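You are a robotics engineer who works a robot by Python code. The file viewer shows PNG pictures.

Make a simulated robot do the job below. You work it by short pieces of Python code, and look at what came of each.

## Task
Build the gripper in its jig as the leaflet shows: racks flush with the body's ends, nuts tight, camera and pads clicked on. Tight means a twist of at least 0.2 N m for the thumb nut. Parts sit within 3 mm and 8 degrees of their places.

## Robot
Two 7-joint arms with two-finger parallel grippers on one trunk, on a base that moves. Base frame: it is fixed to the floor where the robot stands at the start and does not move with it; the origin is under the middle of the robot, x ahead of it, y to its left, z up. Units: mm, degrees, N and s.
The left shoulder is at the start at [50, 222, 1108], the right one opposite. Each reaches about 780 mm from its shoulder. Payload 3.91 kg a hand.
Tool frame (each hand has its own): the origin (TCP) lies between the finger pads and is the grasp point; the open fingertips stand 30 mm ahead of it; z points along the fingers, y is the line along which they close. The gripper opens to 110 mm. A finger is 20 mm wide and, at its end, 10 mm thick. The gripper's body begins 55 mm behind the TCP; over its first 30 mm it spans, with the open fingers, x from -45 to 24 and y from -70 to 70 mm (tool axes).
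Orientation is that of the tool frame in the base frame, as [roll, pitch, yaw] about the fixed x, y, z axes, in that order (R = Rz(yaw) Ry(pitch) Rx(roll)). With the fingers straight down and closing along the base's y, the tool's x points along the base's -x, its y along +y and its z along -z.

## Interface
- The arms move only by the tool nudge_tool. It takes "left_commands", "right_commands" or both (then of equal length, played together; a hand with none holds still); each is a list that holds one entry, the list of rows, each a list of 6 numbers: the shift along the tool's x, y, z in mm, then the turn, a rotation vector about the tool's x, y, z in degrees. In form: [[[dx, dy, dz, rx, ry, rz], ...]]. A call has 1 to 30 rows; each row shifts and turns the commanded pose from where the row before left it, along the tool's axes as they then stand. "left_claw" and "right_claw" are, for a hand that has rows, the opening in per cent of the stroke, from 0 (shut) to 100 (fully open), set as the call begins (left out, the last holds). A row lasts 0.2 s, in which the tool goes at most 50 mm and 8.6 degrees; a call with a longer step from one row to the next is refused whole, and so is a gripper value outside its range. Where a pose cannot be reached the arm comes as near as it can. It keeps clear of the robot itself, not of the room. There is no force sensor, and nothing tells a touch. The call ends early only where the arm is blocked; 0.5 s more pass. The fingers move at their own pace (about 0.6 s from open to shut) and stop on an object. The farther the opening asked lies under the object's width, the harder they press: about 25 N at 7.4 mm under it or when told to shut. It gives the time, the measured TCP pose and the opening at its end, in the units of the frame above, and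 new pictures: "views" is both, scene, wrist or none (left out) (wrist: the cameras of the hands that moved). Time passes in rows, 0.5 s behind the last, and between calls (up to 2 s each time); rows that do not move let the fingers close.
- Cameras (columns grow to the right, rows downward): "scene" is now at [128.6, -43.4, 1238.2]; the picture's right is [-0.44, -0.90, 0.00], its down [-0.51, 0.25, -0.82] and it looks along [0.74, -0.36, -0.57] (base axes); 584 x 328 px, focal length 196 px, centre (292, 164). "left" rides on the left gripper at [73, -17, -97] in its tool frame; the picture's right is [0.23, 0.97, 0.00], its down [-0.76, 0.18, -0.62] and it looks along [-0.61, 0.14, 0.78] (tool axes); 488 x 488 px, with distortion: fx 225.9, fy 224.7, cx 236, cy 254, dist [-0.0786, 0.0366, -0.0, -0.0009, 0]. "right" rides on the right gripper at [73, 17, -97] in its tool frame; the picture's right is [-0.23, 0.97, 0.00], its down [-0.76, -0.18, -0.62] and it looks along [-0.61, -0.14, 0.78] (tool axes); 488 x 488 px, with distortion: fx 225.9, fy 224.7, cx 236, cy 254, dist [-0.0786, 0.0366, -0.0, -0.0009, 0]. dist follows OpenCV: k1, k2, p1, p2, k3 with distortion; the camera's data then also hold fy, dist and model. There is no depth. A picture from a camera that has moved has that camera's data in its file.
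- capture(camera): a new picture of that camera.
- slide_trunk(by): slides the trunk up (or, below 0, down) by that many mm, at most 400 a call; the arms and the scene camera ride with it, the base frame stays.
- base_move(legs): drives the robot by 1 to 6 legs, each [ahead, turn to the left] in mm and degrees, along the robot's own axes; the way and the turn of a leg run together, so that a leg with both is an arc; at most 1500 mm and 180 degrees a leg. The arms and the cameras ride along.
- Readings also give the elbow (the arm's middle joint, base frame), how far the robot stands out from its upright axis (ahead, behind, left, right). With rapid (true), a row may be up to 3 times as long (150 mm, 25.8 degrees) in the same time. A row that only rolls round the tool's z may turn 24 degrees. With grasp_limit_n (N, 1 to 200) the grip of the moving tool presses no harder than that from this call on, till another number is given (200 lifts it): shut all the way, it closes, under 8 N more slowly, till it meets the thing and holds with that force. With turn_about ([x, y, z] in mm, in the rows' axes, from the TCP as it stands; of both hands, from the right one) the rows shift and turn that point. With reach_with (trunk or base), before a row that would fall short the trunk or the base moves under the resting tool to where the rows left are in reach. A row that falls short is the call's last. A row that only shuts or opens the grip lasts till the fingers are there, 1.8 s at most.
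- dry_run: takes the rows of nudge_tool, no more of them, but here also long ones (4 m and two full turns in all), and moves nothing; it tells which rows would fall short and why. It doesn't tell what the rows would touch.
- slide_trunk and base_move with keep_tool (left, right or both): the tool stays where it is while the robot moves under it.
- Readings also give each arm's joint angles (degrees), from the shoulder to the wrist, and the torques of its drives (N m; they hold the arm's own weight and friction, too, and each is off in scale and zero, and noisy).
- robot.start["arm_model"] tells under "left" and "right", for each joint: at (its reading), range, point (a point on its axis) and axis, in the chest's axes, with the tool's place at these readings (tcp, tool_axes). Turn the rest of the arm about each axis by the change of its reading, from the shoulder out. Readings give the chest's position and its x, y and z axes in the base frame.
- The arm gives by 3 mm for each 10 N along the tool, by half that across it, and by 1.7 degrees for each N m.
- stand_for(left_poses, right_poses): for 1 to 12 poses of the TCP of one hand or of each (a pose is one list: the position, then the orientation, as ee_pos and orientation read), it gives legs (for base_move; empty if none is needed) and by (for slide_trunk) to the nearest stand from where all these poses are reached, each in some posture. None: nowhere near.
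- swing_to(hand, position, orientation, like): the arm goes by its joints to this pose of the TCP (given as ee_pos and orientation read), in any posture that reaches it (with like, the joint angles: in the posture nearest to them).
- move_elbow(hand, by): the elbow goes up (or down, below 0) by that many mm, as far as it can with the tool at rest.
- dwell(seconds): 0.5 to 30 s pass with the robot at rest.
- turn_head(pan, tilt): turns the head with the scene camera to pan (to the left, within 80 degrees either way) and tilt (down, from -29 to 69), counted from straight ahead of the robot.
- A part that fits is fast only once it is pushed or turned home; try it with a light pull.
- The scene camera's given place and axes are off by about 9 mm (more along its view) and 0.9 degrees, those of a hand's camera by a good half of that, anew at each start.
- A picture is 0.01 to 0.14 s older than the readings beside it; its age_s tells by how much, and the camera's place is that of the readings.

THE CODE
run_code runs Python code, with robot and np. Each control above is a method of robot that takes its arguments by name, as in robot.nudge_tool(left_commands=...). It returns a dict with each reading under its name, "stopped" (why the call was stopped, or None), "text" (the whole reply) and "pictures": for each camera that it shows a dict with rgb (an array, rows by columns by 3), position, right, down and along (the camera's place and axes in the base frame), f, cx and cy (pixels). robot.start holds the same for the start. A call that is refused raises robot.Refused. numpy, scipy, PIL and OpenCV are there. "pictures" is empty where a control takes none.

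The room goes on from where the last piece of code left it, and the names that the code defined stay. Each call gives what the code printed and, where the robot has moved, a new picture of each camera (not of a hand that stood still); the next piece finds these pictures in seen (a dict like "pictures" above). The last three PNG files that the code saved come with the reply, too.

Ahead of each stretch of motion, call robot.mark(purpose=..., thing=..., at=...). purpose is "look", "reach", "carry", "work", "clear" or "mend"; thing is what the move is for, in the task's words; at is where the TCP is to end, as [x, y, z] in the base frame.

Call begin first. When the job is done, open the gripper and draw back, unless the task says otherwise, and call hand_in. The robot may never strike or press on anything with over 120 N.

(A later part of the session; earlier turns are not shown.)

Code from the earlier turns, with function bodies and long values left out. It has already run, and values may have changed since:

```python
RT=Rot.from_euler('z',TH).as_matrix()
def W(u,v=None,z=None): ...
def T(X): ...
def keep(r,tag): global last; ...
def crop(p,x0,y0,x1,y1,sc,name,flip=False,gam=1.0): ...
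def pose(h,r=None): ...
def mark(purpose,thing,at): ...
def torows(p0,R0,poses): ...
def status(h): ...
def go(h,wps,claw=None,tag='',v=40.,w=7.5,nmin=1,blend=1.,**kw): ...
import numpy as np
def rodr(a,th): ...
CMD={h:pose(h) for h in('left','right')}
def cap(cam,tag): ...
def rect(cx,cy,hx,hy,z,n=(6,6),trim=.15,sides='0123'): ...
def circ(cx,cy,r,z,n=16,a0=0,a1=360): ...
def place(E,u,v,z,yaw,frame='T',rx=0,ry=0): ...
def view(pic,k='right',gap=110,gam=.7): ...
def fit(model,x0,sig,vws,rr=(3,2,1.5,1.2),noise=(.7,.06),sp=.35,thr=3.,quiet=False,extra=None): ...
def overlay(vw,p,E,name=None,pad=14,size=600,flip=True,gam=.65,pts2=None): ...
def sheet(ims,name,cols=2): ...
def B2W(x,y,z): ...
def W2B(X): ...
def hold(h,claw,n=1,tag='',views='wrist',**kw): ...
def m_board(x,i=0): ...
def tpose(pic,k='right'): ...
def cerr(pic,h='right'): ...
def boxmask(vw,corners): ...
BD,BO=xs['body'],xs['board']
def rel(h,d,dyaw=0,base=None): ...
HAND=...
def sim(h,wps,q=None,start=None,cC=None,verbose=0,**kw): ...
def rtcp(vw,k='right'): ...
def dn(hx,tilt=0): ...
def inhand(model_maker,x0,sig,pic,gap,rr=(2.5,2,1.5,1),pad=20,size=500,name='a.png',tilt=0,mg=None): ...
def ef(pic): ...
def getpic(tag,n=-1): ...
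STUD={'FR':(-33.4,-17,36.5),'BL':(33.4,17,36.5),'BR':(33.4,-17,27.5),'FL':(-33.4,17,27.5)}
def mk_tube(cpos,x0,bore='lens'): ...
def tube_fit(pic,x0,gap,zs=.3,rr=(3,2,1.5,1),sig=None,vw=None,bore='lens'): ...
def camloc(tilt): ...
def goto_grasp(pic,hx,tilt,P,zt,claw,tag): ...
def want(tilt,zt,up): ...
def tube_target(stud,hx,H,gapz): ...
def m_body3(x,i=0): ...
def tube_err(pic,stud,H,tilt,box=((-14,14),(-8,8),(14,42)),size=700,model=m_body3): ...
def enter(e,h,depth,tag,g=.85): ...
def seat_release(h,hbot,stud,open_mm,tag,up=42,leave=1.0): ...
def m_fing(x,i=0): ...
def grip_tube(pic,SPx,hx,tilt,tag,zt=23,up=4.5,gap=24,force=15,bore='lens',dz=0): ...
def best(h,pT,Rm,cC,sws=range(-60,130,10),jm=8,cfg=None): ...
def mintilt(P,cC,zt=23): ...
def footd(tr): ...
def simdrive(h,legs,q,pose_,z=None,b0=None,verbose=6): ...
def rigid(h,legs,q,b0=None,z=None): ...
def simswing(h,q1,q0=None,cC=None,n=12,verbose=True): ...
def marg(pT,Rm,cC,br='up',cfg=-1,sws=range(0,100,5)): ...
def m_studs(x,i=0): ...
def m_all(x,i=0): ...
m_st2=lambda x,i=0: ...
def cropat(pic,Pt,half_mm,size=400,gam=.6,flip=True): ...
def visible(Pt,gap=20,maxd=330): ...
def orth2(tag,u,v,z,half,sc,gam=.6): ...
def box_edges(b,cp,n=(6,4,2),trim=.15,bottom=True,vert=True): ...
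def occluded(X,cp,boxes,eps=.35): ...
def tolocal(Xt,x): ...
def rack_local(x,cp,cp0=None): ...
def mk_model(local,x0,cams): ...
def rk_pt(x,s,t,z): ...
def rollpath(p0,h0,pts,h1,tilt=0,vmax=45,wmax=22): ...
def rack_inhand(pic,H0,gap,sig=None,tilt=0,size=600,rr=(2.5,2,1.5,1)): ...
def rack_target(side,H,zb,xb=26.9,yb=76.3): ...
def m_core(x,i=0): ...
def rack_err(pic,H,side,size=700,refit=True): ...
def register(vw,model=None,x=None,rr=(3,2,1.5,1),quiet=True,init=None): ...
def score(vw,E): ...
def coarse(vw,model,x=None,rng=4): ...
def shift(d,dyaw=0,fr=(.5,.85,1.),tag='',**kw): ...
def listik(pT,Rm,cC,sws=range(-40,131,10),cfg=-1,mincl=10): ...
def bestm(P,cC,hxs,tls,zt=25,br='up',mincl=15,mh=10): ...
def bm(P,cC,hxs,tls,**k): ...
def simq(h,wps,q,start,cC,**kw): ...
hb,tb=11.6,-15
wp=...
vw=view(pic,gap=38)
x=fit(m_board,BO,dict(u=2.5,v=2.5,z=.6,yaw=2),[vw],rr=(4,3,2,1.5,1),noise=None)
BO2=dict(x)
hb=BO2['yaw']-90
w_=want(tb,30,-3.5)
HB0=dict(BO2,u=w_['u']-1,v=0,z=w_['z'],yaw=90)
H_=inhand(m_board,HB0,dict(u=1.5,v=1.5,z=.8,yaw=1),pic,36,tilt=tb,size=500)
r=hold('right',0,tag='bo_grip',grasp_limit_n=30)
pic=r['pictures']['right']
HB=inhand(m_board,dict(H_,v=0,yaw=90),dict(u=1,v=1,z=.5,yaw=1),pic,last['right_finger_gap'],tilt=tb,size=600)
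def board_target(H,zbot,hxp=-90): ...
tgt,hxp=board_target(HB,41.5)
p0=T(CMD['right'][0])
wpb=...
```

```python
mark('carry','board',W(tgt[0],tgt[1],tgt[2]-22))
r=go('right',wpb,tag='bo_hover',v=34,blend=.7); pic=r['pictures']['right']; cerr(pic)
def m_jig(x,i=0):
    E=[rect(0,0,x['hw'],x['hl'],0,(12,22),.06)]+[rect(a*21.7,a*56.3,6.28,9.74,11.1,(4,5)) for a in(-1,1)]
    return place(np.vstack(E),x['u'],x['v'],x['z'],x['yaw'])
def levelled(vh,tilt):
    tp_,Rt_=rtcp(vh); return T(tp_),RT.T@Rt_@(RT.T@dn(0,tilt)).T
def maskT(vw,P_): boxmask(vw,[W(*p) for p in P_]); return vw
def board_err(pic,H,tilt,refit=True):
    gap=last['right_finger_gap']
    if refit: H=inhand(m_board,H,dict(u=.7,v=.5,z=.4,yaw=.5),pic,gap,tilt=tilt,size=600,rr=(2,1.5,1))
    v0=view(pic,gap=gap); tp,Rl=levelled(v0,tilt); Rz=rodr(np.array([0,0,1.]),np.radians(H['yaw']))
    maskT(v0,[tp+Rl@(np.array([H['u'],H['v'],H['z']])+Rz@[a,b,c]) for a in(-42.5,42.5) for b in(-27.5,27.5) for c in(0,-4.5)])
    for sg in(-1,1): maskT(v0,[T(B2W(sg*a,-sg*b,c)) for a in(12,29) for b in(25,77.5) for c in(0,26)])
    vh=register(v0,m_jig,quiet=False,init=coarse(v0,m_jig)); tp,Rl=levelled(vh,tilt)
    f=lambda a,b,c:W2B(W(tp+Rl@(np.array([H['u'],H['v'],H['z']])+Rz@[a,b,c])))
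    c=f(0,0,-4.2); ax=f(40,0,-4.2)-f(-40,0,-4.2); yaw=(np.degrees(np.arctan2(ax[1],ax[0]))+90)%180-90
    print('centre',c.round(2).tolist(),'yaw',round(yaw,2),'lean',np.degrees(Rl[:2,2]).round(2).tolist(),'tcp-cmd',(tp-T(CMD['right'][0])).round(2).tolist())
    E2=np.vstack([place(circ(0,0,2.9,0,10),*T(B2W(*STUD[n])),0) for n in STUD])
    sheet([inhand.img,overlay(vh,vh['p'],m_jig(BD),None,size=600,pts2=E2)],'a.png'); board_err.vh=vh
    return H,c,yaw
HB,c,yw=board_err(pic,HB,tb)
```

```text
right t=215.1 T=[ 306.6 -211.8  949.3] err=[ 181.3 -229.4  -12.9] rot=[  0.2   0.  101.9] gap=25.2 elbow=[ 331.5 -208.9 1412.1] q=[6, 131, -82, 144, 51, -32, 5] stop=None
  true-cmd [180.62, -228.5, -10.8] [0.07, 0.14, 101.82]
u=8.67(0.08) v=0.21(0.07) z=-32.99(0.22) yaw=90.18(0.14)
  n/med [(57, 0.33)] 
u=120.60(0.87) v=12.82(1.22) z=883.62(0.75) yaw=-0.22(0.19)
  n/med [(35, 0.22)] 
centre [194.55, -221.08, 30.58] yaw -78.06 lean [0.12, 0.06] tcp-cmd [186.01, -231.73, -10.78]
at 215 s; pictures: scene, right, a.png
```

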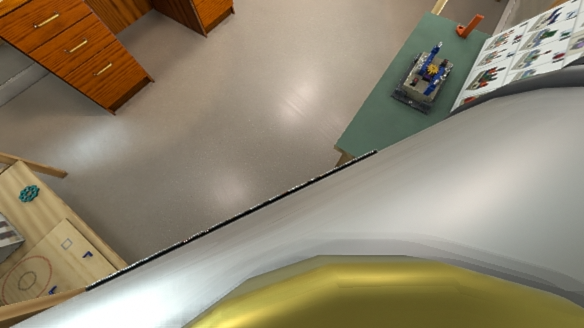

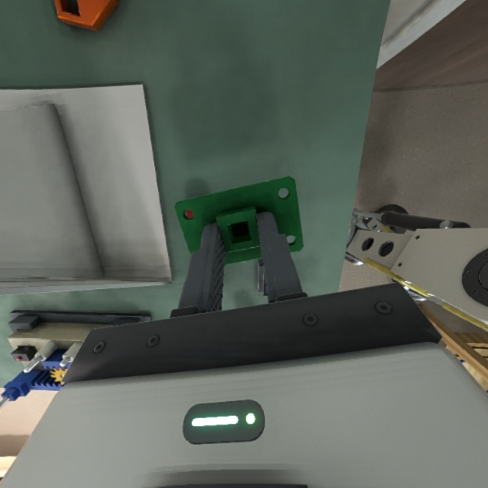

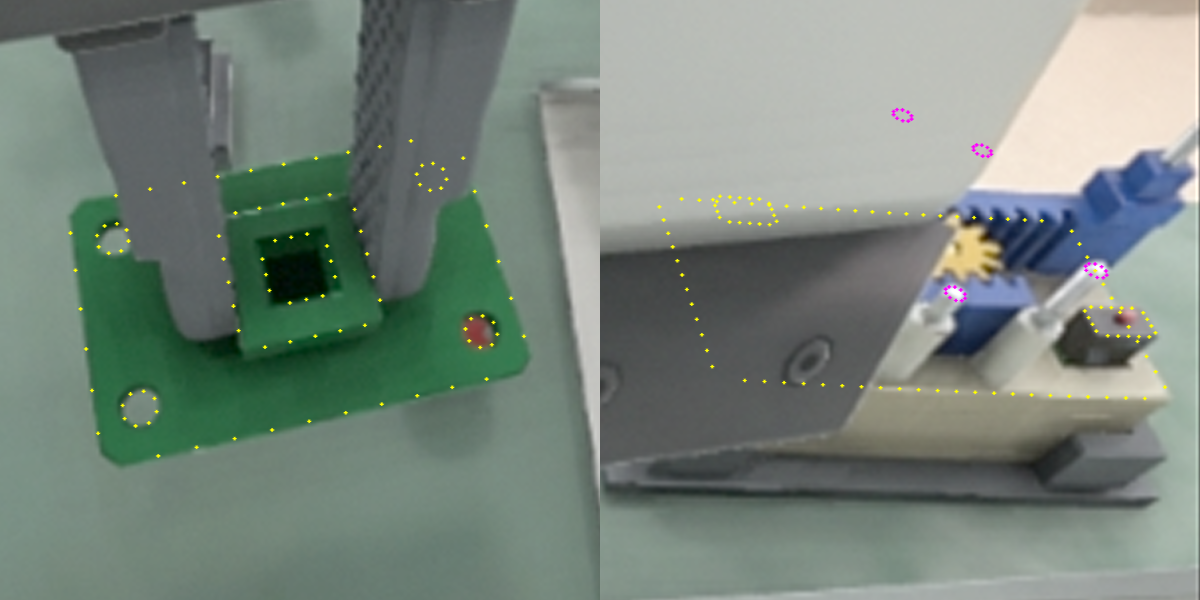

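```python
print([l for l in last['text'].split('\n') if 'reach' in l or 'short' in l or 'command' in l])
def play(h,poses,claw=None,tag='',views='wrist',dry=False,**kw):
    p0,R0=CMD[h]; rows=torows(p0,R0,poses)
    if dry:
        t=robot.dry_run(**{h+'_commands':[rows[:30]]})['text']; print(t); return t
    for i in range(0,len(rows),30):
        a={h+'_commands':[rows[i:i+30]]}
        if claw is not None and i==0: a[h+'_claw']=float(claw)
        lastpart=i+30>=len(rows)
        r=keep(robot.nudge_tool(views=views if lastpart else 'none',**a,**kw),tag)
        CMD[h]=poses[min(i+30,len(rows))-1]
        short=[l for l in r['text'].split('\n') if 'out of reach' in l or 'short' in l]
        if r['stopped'] or short:
            print('STOPPED',r['stopped'],short); status(h); CMD[h]=pose(h); raise RuntimeError('move ended early')
    status(h); return r
a=pose('right'); b=tpose(pic); CMD['right']=((a[0]+b[0])/2,dn(hb,tb)); print(T(CMD['right'][0]))
wpb=[(W(285,-200,944),dn(hb,tb)),(W(245,-186,952),dn(hb,tb)),(W(195,-160,975),dn(hb,tb)),(W(tgt[0]+2,-40,998),dn(-70,tb)),(W(tgt[0],tgt[1],992),dn(hxp,tb)),(W(*tgt),dn(hxp,tb))]
q=sim('right',wpb,verbose=1,v=10)
go('right',wpb,v=34,blend=.7,dry=True)
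```

```text
['right hand out of reach, approached as far as the arm can: row 5 (row 5: joint 4 at its end (1 is at the shoulder); short by 11.0 mm and 0.0 degrees)']
[ 306.3 -211.4  950.4]
   [302, -209, 949] [6, 130, -80, 143, 53, -33, 5] sw 15 el [331, -208, 1410] cl 57 26 e 0.0
   [294, -205, 947] [5, 129, -77, 143, 55, -34, 4] sw 17 el [330, -203, 1406] cl 58 26 e 0.0
   [285, -201, 946] [4, 128, -74, 142, 58, -35, 4] sw 19 el [328, -199, 1403] cl 60 29 e 0.0
   [276, -197, 946] [4, 128, -71, 142, 60, -37, 3] sw 21 el [326, -197, 1401] cl 63 31 e 0.0
   [267, -194, 948] [3, 127, -68, 142, 63, -38, 2] sw 23 el [325, -195, 1399] cl 67 26 e 0.0
   [258, -191, 949] [3, 127, -65, 141, 66, -40, 1] sw 25 el [323, -193, 1398] cl 72 24 e 0.0
   [249, -187, 952] [2, 127, -63, 141, 68, -41, 0] sw 27 el [322, -191, 1397] cl 78 24 e 0.0
   [241, -183, 954] [2, 126, -60, 140, 71, -42, -1] sw 29 el [321, -190, 1396] cl 84 28 e 0.0
   [233, -180, 958] [2, 126, -57, 140, 74, -44, -2] sw 30 el [320, -189, 1396] cl 90 33 e 0.0
   [225, -175, 961] [2, 126, -55, 139, 77, -45, -4] sw 32 el [319, -189, 1395] cl 97 40 e 0.0
   [216, -171, 965] [2, 126, -52, 138, 79, -47, -5] sw 34 el [319, -188, 1395] cl 103 48 e 0.0
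   [208, -167, 969] [2, 125, -50, 138, 81, -48, -6] sw 36 el [318, -187, 1393] cl 111 57 e 0.0
   [201, -163, 972] [2, 125, -48, 137, 84, -50, -7] sw 37 el [318, -185, 1392] cl 117 64 e 0.0
   [196, -158, 975] [2, 124, -46, 135, 86, -51, -7] sw 38 el [318, -184, 1390] cl 122 70 e 0.0
   [191, -152, 976] [2, 124, -45, 133, 89, -53, -6] sw 40 el [318, -182, 1387] cl 126 73 e 0.0
   [187, -147, 978] [2, 123, -44, 131, 92, -54, -5] sw 41 el [319, -180, 1384] cl 128 74 e 0.0
   [184, -141, 979] [2, 122, -42, 129, 94, -55, -3] sw 42 el [319, -179, 1381] cl 131 75 e 0.0
   [181, -135, 980] [1, 121, -41, 127, 96, -56, -2] sw 42 el [320, -177, 1378] cl 134 77 e 0.0
   [178, -129, 981] [1, 121, -40, 125, 99, -58, -1] sw 43 el [320, -175, 1374] cl 137 78 e 0.0
   [174, -124, 982] [1, 120, -39, 123, 101, -59, 1] sw 44 el [320, -173, 1371] cl 140 79 e 0.0
   [171, -118, 983] [1, 119, -38, 121, 102, -60, 3] sw 45 el [320, -171, 1368] cl 143 81 e 0.0
   [168, -112, 984] [0, 118, -37, 119, 104, -61, 5] sw 46 el [320, -169, 1364] cl 146 82 e 0.0
   [165, -106, 985] [0, 118, -36, 117, 106, -62, 7] sw 47 el [319, -167, 1361] cl 149 84 e 0.0
   [161, -101, 986] [-1, 117, -35, 115, 107, -63, 8] sw 47 el [319, -165, 1357] cl 150 86 e 0.0
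   [158, -95, 987] [-1, 116, -34, 113, 109, -64, 11] sw 48 el [319, -163, 1354] cl 152 88 e 0.0
   [155, -89, 989] [-2, 115, -33, 111, 110, -65, 13] sw 49 el [318, -161, 1351] cl 153 90 e 0.0
   [152, -83, 990] [-2, 115, -32, 109, 112, -66, 15] sw 50 el [318, -159, 1347] cl 154 92 e 0.0
   [149, -78, 991] [-3, 114, -31, 107, 113, -67, 17] sw 50 el [317, -158, 1344] cl 155 94 e 0.0
   [145, -72, 992] [-4, 113, -29, 105, 114, -68, 19] sw 51 el [316, -156, 1340] cl 156 96 e 0.0
   [142, -66, 993] [-5, 112, -28, 103, 115, -69, 22] sw 52 el [316, -154, 1337] cl 157 98 e 0.0
   [139, -60, 994] [-5, 112, -27, 101, 116, -70, 24] sw 52 el [315, -152, 1333] cl 158 101 e 0.0
   [136, -55, 995] [-6, 111, -25, 99, 117, -70, 27] sw 53 el [314, -151, 1330] cl 158 104 e 0.0
   [132, -49, 996] [-8, 110, -23, 97, 118, -71, 29] sw 54 el [313, -149, 1326] cl 157 106 e 0.0
   [130, -42, 997] [-9, 110, -22, 95, 119, -72, 32] sw 54 el [312, -147, 1322] cl 155 108 e 0.0
   [128, -34, 997] [-10, 109, -20, 92, 119, -72, 34] sw 55 el [311, -145, 1318] cl 153 110 e 0.0
   [127, -26, 996] [-12, 108, -18, 90, 120, -73, 35] sw 56 el [310, -143, 1313] cl 150 110 e 0.0
   [126, -16, 996] [-14, 107, -15, 87, 120, -74, 37] sw 57 el [308, -141, 1307] cl 146 110 e 0.0
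   [126, -6, 994] [-17, 106, -12, 84, 121, -75, 38] sw 57 el [307, -139, 1302] cl 142 110 e 0.0
   [126, 3, 993] [-21, 105, -9, 81, 121, -75, 40] sw 58 el [304, -137, 1297] cl 140 110 e 0.0
   [126, 11, 990] [-24, 105, -6, 78, 122, -75, 41] sw 58 el [301, -135, 1293] cl 138 109 e 0.0
   [125, 15, 985] [-28, 105, -3, 77, 123, -74, 41] sw 57 el [298, -133, 1289] cl 136 107 e 0.0
   [125, 18, 977] [-32, 105, 0, 75, 124, -74, 41] sw 56 el [294, -131, 1286] cl 135 103 e 0.0
   [125, 18, 967] [-36, 105, 2, 75, 124, -72, 40] sw 55 el [290, -129, 1283] cl 131 98 e 0.0
   [125, 18, 962] [-37, 105, 3, 75, 125, -71, 40] sw 54 el [289, -128, 1282] cl 126 96 e 0.0
 sim: arm 57 hand 24 err 0.0 jm 17 elbow_u 331 sw 54 q [-37, 105, 3, 75, 125, -71, 40]
every row is in reach
at 215 s; pictures: scene
```

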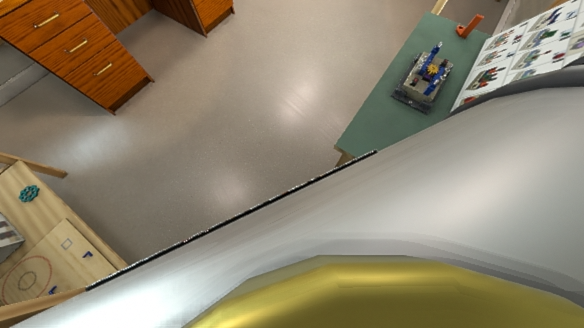

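```python
HAND0=HAND.copy()
def set_held(pts=None,tilt=0):
    global HAND
    HAND=HAND0 if pts is None else np.vstack([HAND0,np.array(pts,float)@(RT.T@dn(0,tilt))])
set_held([[HB['u']+a,HB['v']+b,HB['z']+c] for a in(-26.2,0,26.2) for b in(-41.5,41.5) for c in(0,-4.3)],tb)
wpb=[(W(285,-203,940),dn(hb,tb)),(W(245,-197,940),dn(hb,tb)),(W(205,-190,950),dn(hb,tb)),(W(165,-150,978),dn(hb-8,tb)),(W(tgt[0]+2,-40,998),dn(-70,tb)),(W(tgt[0],tgt[1],992),dn(hxp,tb)),(W(*tgt),dn(hxp,tb))]
q=sim('right',wpb,verbose=3,v=12)
t_=go('right',wpb,v=30,blend=.6,dry=True)
```

```text
[301, -209, 948] [6, 130, -80, 143, 53, -33, 5] sw 15 el [332, -207, 1409] cl 58 27 e 0.0
   [269, -201, 940] [4, 125, -70, 142, 59, -40, 5] sw 23 el [331, -191, 1390] cl 68 27 e 0.0
   [235, -195, 943] [4, 122, -61, 141, 66, -47, 4] sw 33 el [330, -181, 1376] cl 89 15 e 0.0
   [203, -186, 953] [4, 119, -51, 140, 74, -54, 1] sw 41 el [330, -175, 1365] cl 114 28 e 0.0
   [180, -165, 968] [5, 117, -44, 135, 84, -59, -1] sw 47 el [331, -172, 1359] cl 132 51 e 0.0
   [164, -144, 979] [5, 115, -39, 129, 91, -64, -1] sw 51 el [332, -168, 1350] cl 143 66 e 0.0
   [157, -127, 982] [5, 113, -37, 123, 97, -67, 4] sw 53 el [332, -164, 1342] cl 146 67 e 0.0
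   [151, -109, 985] [5, 112, -35, 117, 101, -69, 10] sw 55 el [332, -161, 1333] cl 150 69 e 0.0
   [145, -91, 989] [4, 109, -33, 111, 105, -72, 16] sw 57 el [332, -157, 1324] cl 147 72 e 0.0
   [139, -74, 992] [3, 107, -30, 105, 108, -74, 22] sw 60 el [331, -153, 1314] cl 142 77 e 0.0
   [133, -56, 995] [2, 105, -27, 99, 110, -76, 29] sw 62 el [330, -149, 1303] cl 135 85 e 0.0
   [128, -36, 997] [0, 102, -22, 93, 112, -79, 36] sw 65 el [329, -145, 1288] cl 124 93 e 0.0
   [126, -4, 994] [-5, 94, -10, 83, 107, -86, 43] sw 75 el [329, -140, 1251] cl 92 97 e 0.0
   [125, 17, 979] [5, 81, -7, 76, 92, -96, 48] sw 94 el [324, -142, 1185] cl 35 94 e 0.0
   [125, 18, 962] [6, 79, -8, 75, 91, -95, 47] sw 95 el [322, -143, 1174] cl 29 86 e 0.0
 sim: arm 29 hand 15 err 0.0 jm 17 elbow_u 332 sw 95 q [6, 79, -8, 75, 91, -95, 47]
every row is in reach
at 215 s; pictures: scene
```

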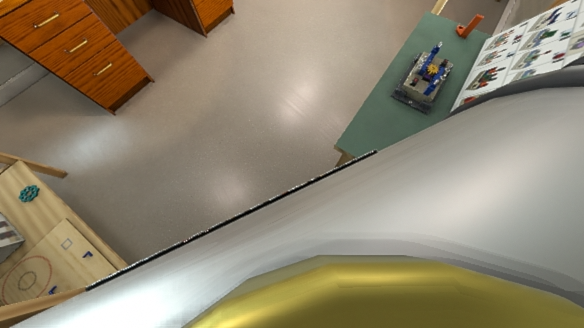

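```python
wpa=[(W(285,-203,942),dn(hb,tb)),(W(245,-198,943),dn(hb,tb)),(W(205,-190,955),dn(hb,tb)),(W(165,-140,985),dn(hb-18,tb))]
q=sim('right',wpa,v=12)
t_=go('right',wpa,v=28,blend=.6,dry=True)
if 'every row' in t_:
    r=go('right',wpa,v=28,blend=.6,tag='bo_mid',views='none')
    wpb=[(W(tgt[0]+2,-40,1002),dn(-65,tb)),(W(tgt[0],tgt[1],998),dn(hxp,tb)),(W(*tgt),dn(hxp,tb))]
    q=sim('right',wpb+[(W(*(tgt-[0,0,22])),dn(hxp,tb))],v=12,verbose=5)
```

```text
sim: arm 58 hand 16 err 0.0 jm 17 elbow_u 332 sw 50 q [5, 117, -39, 128, 95, -64, 2]
every row is in reach
right t=217.1 T=[ 165.9 -137.3  985.4] err=[0.9 2.7 0.4] rot=[-0.4  0.  -0.1] gap=25.2 elbow=[ 327.3 -174.  1362.9] q=[5, 118, -39, 127, 97, -62, 0] stop=None
   [164, -137, 986] [4, 117, -38, 126, 97, -63, 2] sw 49 el [327, -171, 1360] cl 150 65 e 0.0
   [151, -103, 991] [2, 114, -34, 115, 105, -68, 11] sw 53 el [327, -162, 1343] cl 155 70 e 0.0
   [138, -69, 997] [0, 110, -28, 104, 111, -73, 21] sw 57 el [325, -153, 1324] cl 152 81 e 0.0
   [127, -33, 1001] [-6, 105, -19, 92, 114, -78, 33] sw 62 el [321, -145, 1301] cl 138 94 e 0.0
   [126, 10, 996] [-20, 100, -2, 79, 115, -81, 43] sw 67 el [314, -136, 1273] cl 117 101 e 0.0
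   [125, 18, 946] [-45, 103, 10, 74, 123, -71, 40] sw 55 el [288, -126, 1270] cl 110 78 e 0.0
   [125, 18, 940] [-47, 104, 10, 73, 124, -69, 39] sw 54 el [285, -125, 1269] cl 104 75 e 0.0
 sim: arm 104 hand 65 err 0.0 jm 19 elbow_u 327 sw 54 q [-47, 104, 10, 73, 124, -69, 39]
at 217 s; pictures: scene, right
```

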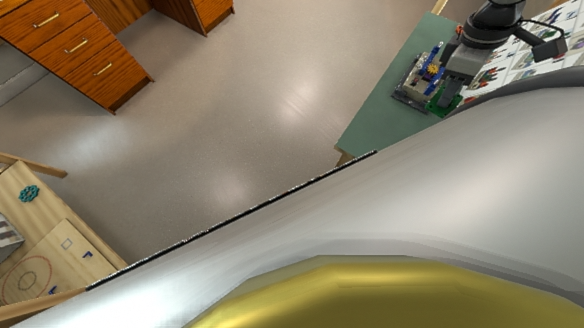

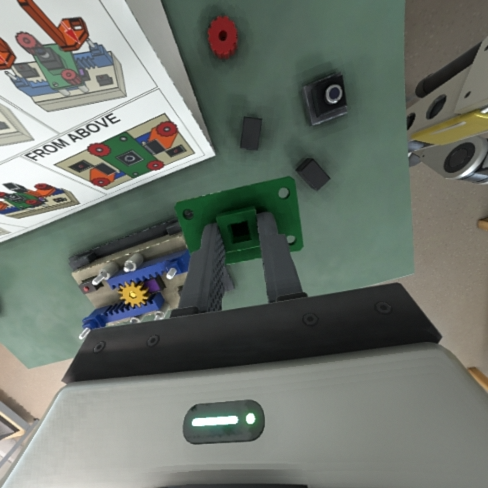

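```python
pic_mid=cap('right','bo_mid')
r=go('right',wpb,tag='bo_hover',v=34,w=8,blend=.7); pic=r['pictures']['right']; cerr(pic)
HB,c,yw=board_err(pic,HB,tb)
```

```text
right t=220.1 T=[126.8  19.7 962.2] err=[ 1.5  2.1 -0. ] rot=[0.2 0.2 0.1] gap=25.2 elbow=[ 297.4 -131.5 1266.4] q=[-38, 101, 8, 74, 119, -74, 41] stop=None
  true-cmd [1.17, 3.61, 0.53] [0.01, 0.28, 0.24]
u=8.57(0.06) v=0.44(0.07) z=-33.12(0.20) yaw=90.21(0.14)
  n/med [(54, 0.18)] 
u=125.93(0.07) v=10.02(0.07) z=883.73(0.18) yaw=0.02(0.07)
  n/med [(56, 0.27)] 
centre [0.8, 2.63, 41.68] yaw 0.15 lean [0.28, -0.01] tcp-cmd [0.57, 2.63, 0.44]
at 220 s; pictures: scene, right, a.png
```

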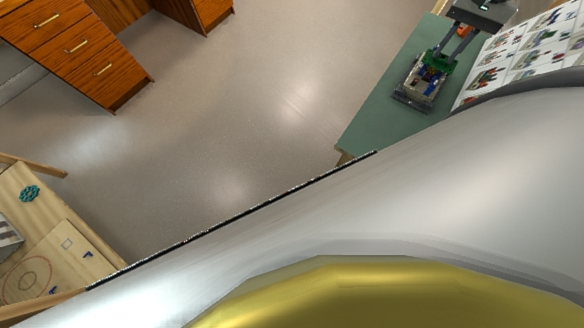

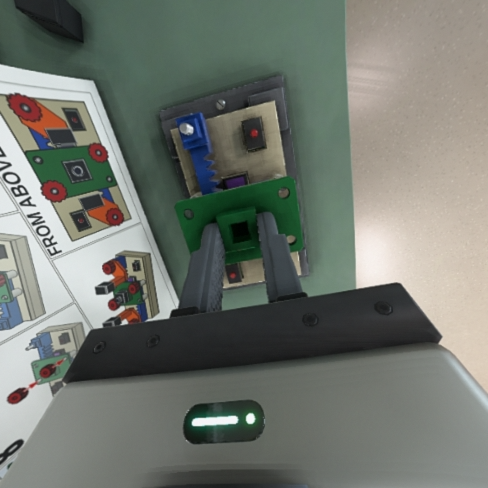

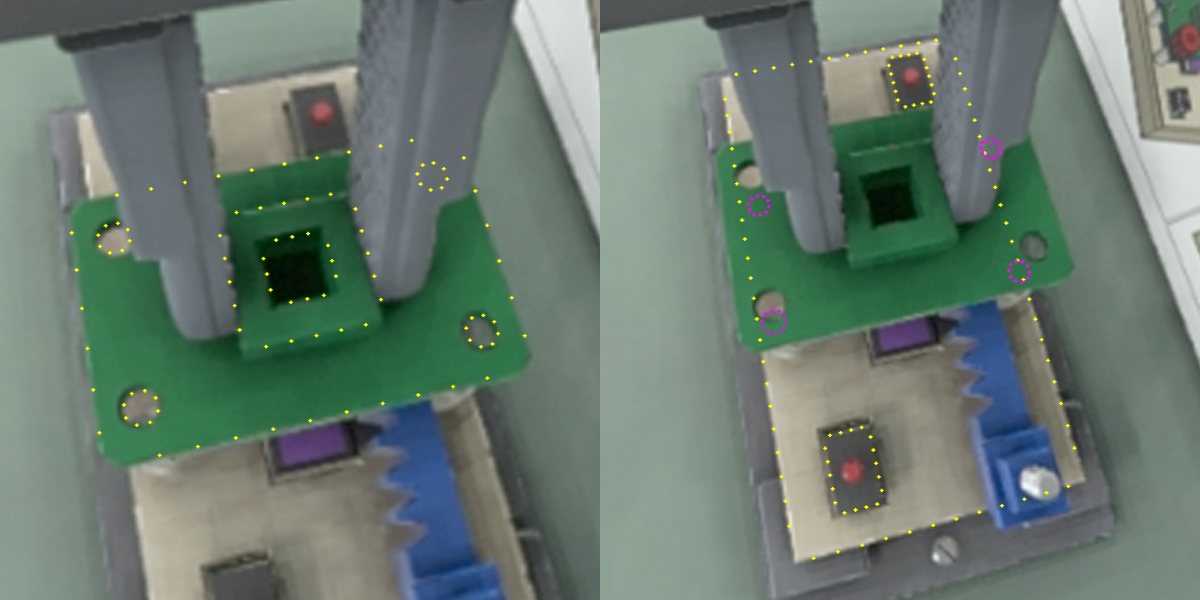

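```python
pic=shift([-.7,-2.2,-3.2],-.1,tag='bo_s1')
HB,c,yw=board_err(pic,HB,tb)
```

```text
right t=220.8 T=[127.5  15.8 959.1] err=[2.9 0.4 0.1] rot=[ 0.   0.2 -0.1] gap=25.2 elbow=[ 298.3 -129.1 1266.5] q=[-38, 101, 8, 75, 119, -74, 42] stop=None
u=8.56(0.07) v=0.48(0.07) z=-33.17(0.20) yaw=90.09(0.14)
  n/med [(52, 0.19)] 
u=125.11(0.07) v=9.75(0.07) z=882.93(0.18) yaw=0.06(0.07)
  n/med [(60, 0.28)] 
centre [0.81, -0.14, 38.43] yaw -0.55 lean [0.22, -0.13] tcp-cmd [1.29, 1.96, 0.46]
at 221 s; pictures: scene, right, a.png
```

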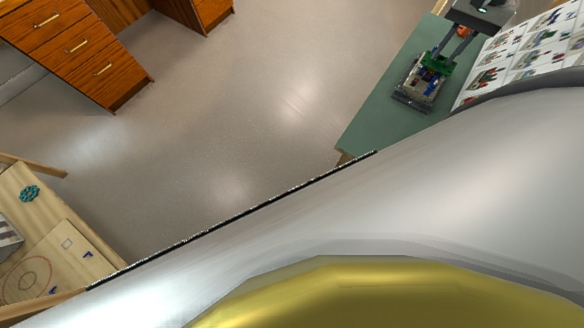

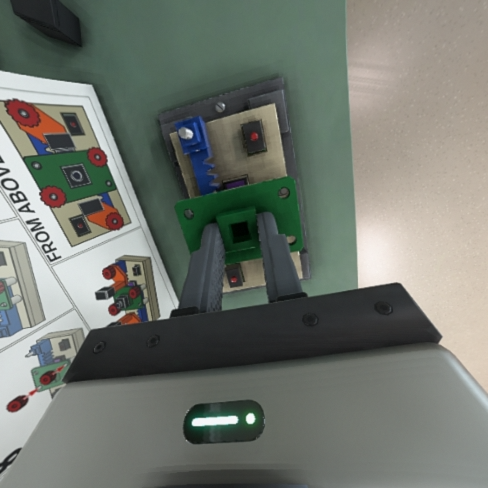

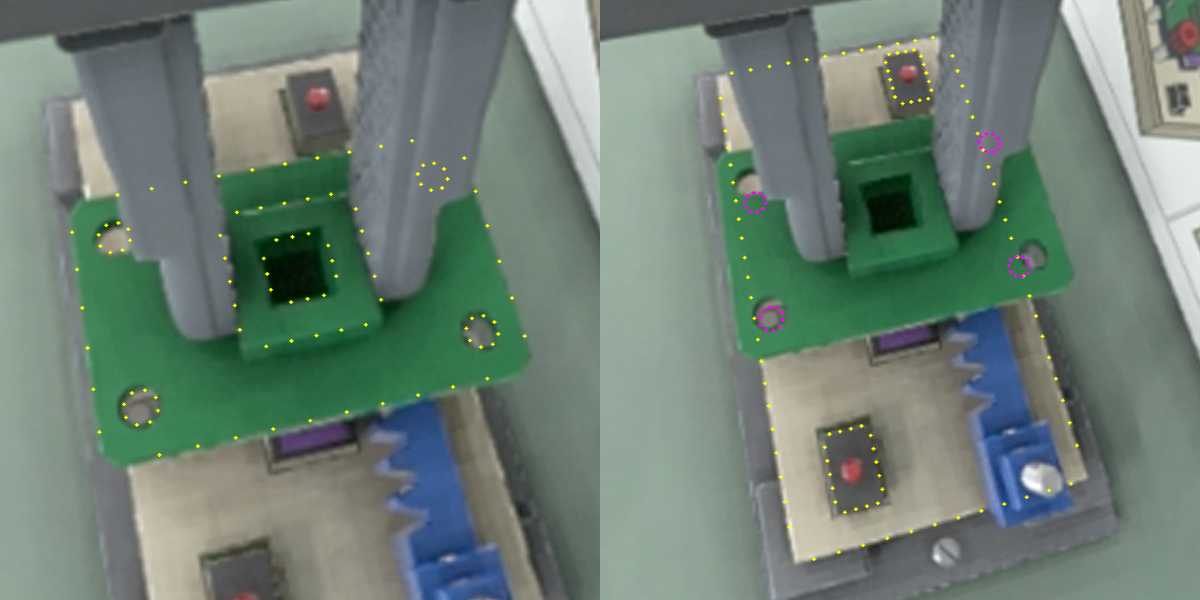

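```python
r=play('right',[rel('right',[-.5,.05,-.3],.25),rel('right',[-.75,.1,-1.3],.35),rel('right',[-.75,.1,-3.4],.35),rel('right',[-.75,.1,-6.4],.35)],tag='bo_in1'); pic=r['pictures']['right']
HB_,c,yw=board_err(pic,HB,tb)
```

```text
right t=221.9 T=[125.7  16.7 950.2] err=[ 1.9  1.2 -2.4] rot=[-0.  0.  0.] gap=25.2 elbow=[ 293.6 -125.9 1268.1] q=[-42, 102, 9, 74, 121, -72, 41] stop=None
u=8.59(0.07) v=0.42(0.07) z=-33.19(0.20) yaw=90.14(0.14)
  n/med [(55, 0.24)] 
u=124.54(0.08) v=8.75(0.07) z=883.64(0.18) yaw=-0.06(0.07)
  n/med [(55, 0.34)] 
centre [-0.55, -0.32, 30.99] yaw 0.12 lean [0.28, 0.0] tcp-cmd [0.69, 1.8, -0.58]
at 222 s; pictures: scene, right, a.png
```

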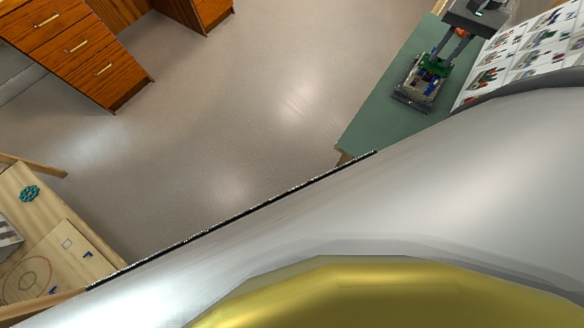

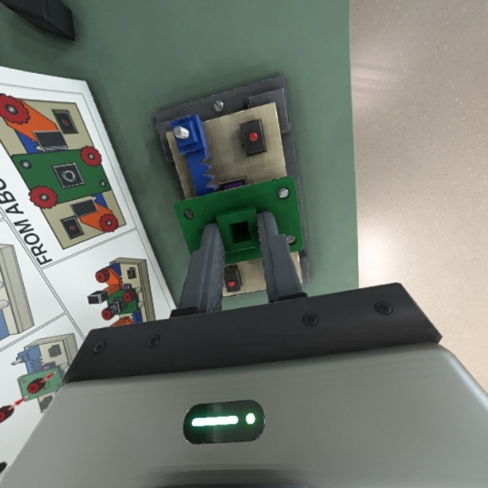

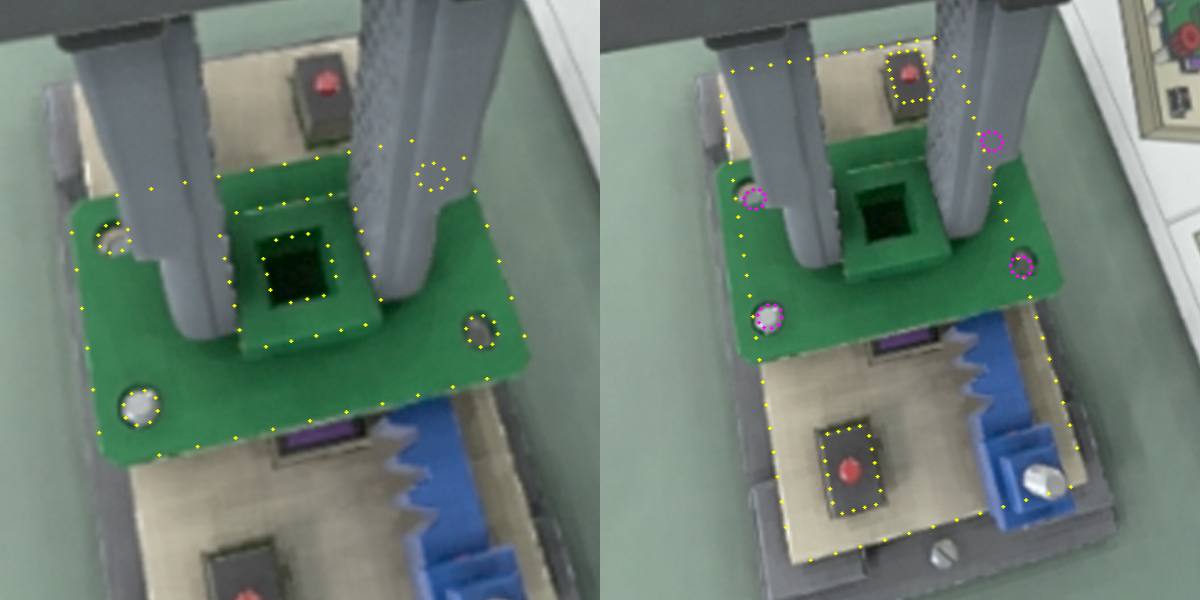

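```python
r=play('right',[rel('right',[.25,.15,-2.5]),rel('right',[.3,.2,-5.5]),rel('right',[.3,.2,-9.5]),rel('right',[.3,.2,-13.2])],tag='bo_in2'); pic=r['pictures']['right']
HB_,c,yw=board_err(pic,HB,tb)
```

```text
right t=223.0 T=[125.5  17.2 941.8] err=[1.3 1.5 2.4] rot=[0.1 0.2 0.1] gap=25.2 elbow=[ 287.  -126.5 1266.8] q=[-47, 103, 11, 73, 123, -70, 39] stop=None
u=8.56(0.07) v=0.53(0.07) z=-33.15(0.21) yaw=90.10(0.16)
  n/med [(48, 0.22)] 
u=125.28(0.08) v=10.38(0.07) z=882.36(0.22) yaw=0.00(0.07)
  n/med [(50, 0.26)] 
centre [-0.61, -0.35, 21.72] yaw 0.12 lean [0.36, -0.05] tcp-cmd [0.26, 1.5, 3.32]
at 223 s; pictures: scene, right, a.png
```

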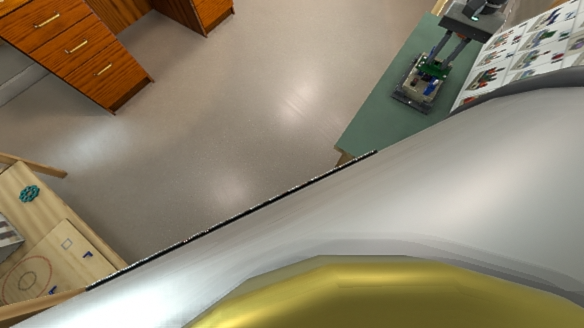

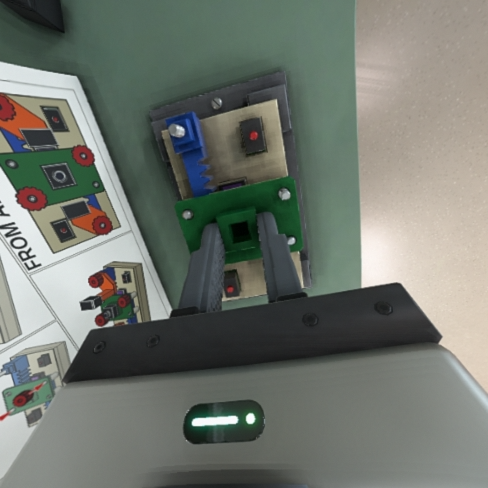

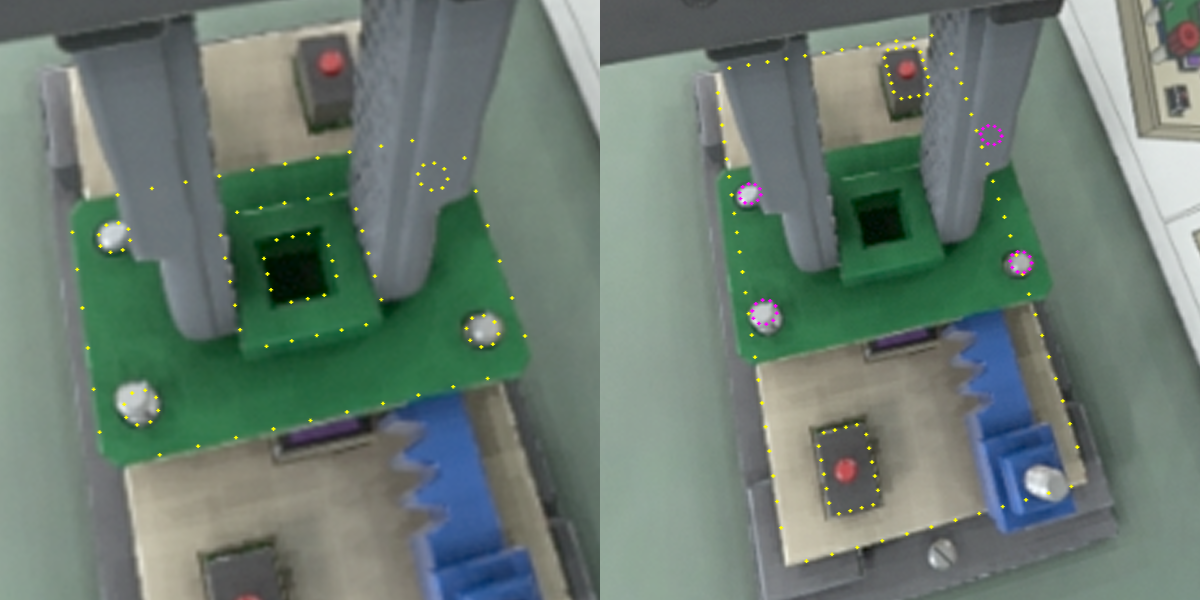

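```python
mark('clear','board',rel('right',[0,0,60])[0])
r=play('right',[rel('right',[0,0,2.]),rel('right',[0,0,3.])],claw=33/1.1,tag='bo_rel'); pic=r['pictures']['right']
set_held()
def jigview(pic,gap=None,extra=None,quiet=False):
    v0=view(pic,gap=gap or last['right_finger_gap']); full=dict(v0,m=v0['m'].copy())
    maskT(v0,[T(B2W(a,b,c)) for a in(-42.5,42.5) for b in(-27.5,27.5) for c in(19,26)])
    for sg in(-1,1): maskT(v0,[T(B2W(sg*a,-sg*b,c)) for a in(12,29) for b in(25,77.5) for c in(0,27)])
    if extra: extra(v0)
    vh=register(v0,m_jig,quiet=quiet,init=coarse(v0,m_jig)); return dict(vh,m=full['m'])
vh=jigview(pic)
x0=dict(BO,u=BD['u'],v=BD['v'],z=BD['z']+25,yaw=0)
BJ=fit(m_board,x0,dict(u=1,v=1,z=2,yaw=1),[vh],rr=(2.5,2,1.5,1),noise=None); print(W2B(W(BJ['u'],BJ['v'],BJ['z'])))
overlay(vh,vh['p'],m_board(BJ),'a.png',size=600,pad=30)
sc=cap('scene','bo_rel'); crop(sc,375,35,475,125,8,'b.png',gam=.75)
```

```text
right t=223.8 T=[123.5  17.5 941.9] err=[-0.6  1.8 -0.5] rot=[-0.3  0.   0. ] gap=32.8 elbow=[ 281.7 -121.1 1267.1] q=[-47, 103, 11, 73, 124, -70, 39] stop=None
u=126.81(0.07) v=10.37(0.07) z=882.81(0.17) yaw=-0.07(0.07)
  n/med [(55, 0.24)] 
u=125.06(0.07) v=8.74(0.07) z=909.79(0.25) yaw=0.72(0.15)
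  n/med [(58, 0.21)] 
[-0.3 -0.3 26.1]
at 224 s; pictures: scene, right, a.png, b.png
```

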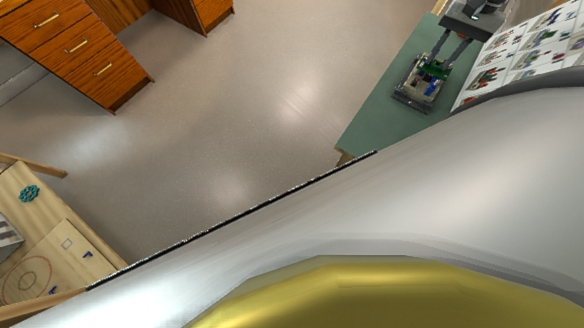

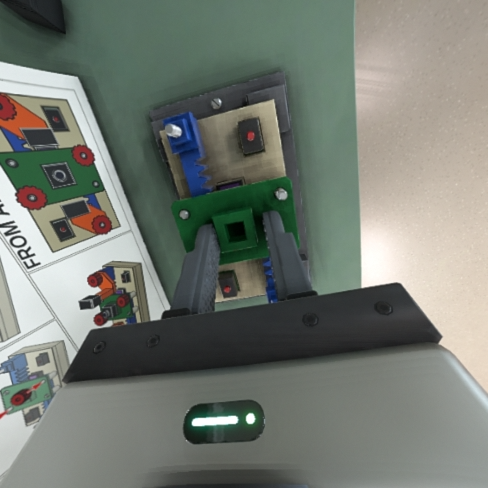

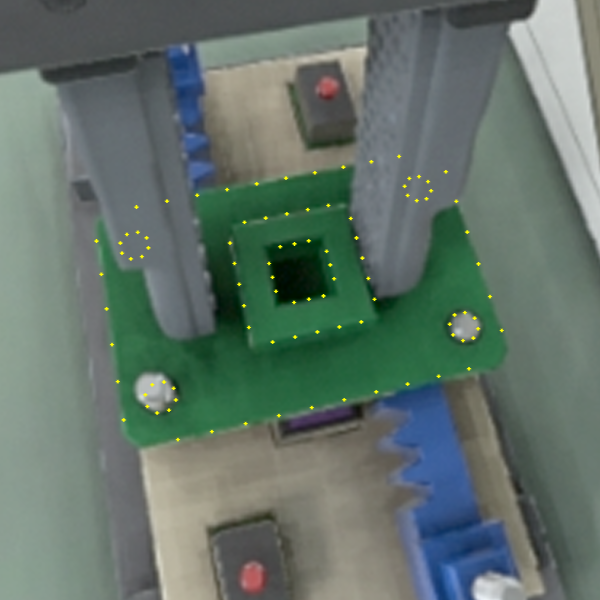

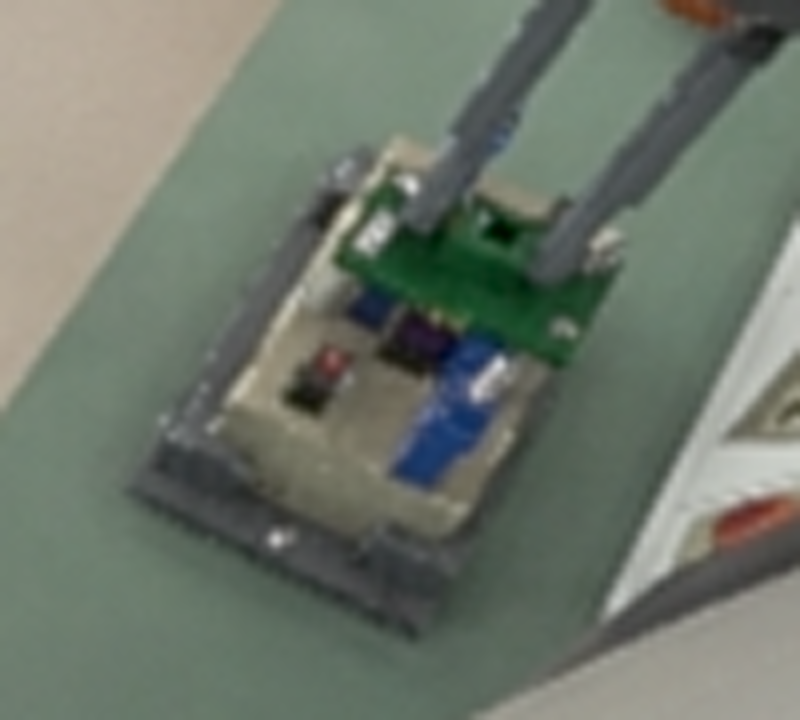

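```python
def nut_local(x,cp):
    az=np.degrees(np.arctan2(cp[1],cp[0]))
    E=[circ(0,0,x['ri'],0,10),circ(0,0,x['ro'],0,24,az+85,az+275),circ(0,0,x['ro'],-x['H'],18,az-70,az+70)]
    return np.vstack(E),[]
def mk_nut(x0,cams):
    return mk_model(nut_local,x0,cams)
NU={}
def nutfit(name,u,v,tg,gaps,sig=None,x0=None):
    vws=[view(getpic(t),gap=g_) for t,g_ in zip(tg,gaps)]
    x0=dict(x0 or dict(z=863.5,yaw=0,ro=12.1,ri=3.2,H=14.3),u=u,v=v); m=mk_nut(x0,[T(w['p']['position']) for w in vws])
    x=fit(m,x0,sig or dict(u=2,v=2,z=1,ro=.5,ri=.4,H=1.5),vws,rr=(4,3,2,1.5),noise=(.7,.08)); NU[name]=x
    return [overlay(w,c,m(x,i),size=380) for i,(w,c) in enumerate(zip(vws,fit.cams))]
ims=nutfit('n2',481,84.5,('sp3_pre','sp3_at','sp4_pre','sp4_at'),(24,24,24,24))
ims+=nutfit('n3',506,210.5,('sp3_pre','sp4_pre','sp4_at','over1'),(24,24,24,50))
ims+=nutfit('n4',474,271,('sp4_pre','sp4_at','sp4_grip','over1'),(24,24,12,50))
ims+=nutfit('n1',315,-168,('base7','bo_mid','w1','base6'),(40,25,110,18))
sheet(ims,'a.png',4)
```

```text
z=864.41(0.70) ro=12.00(0.07) ri=3.37(0.05) H=14.22(0.26) u=481.48(0.43) v=83.97(0.40)
  n/med [(50, 0.43), (50, 0.46), (44, 0.3), (43, 0.38)] ('dcam', [[0.5, -0.1, 0.3], [0.2, -0.2, 0.0], [-0.3, 0.6, -0.2], [-0.5, -0.3, -0.6]])
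z=864.45(0.71) ro=11.56(0.08) ri=3.19(0.06) H=11.76(0.22) u=506.73(0.51) v=209.27(0.56)
  n/med [(50, 0.21), (51, 0.32), (50, 0.3), (52, 0.13)] ('dcam', [[0.6, -0.2, 0.4], [0.1, 0.1, -0.5], [-0.4, 0.6, -0.2], [-0.4, -0.3, -0.1]])
z=864.36(0.79) ro=11.75(0.09) ri=3.18(0.04) H=11.58(0.15) u=473.40(0.47) v=268.67(0.79)
  n/med [(52, 0.34), (45, 0.28), (46, 0.29), (52, 0.17)] ('dcam', [[0.6, -0.1, -0.5], [-0.3, 0.6, 0.0], [-0.3, 0.3, 0.2], [0.0, -0.5, -0.1]])
z=864.51(0.81) ro=12.01(0.06) ri=3.20(0.06) H=11.04(0.34) u=315.29(0.49) v=-167.05(0.42)
  n/med [(50, 0.37), (51, 0.39), (51, 0.19), (51, 0.18)] ('dcam', [[0.5, -1.0, -0.1], [0.2, 0.4, -0.2], [-0.2, -0.3, -0.0], [-0.6, 0.8, -0.2]])
at 224 s; pictures: a.png
```

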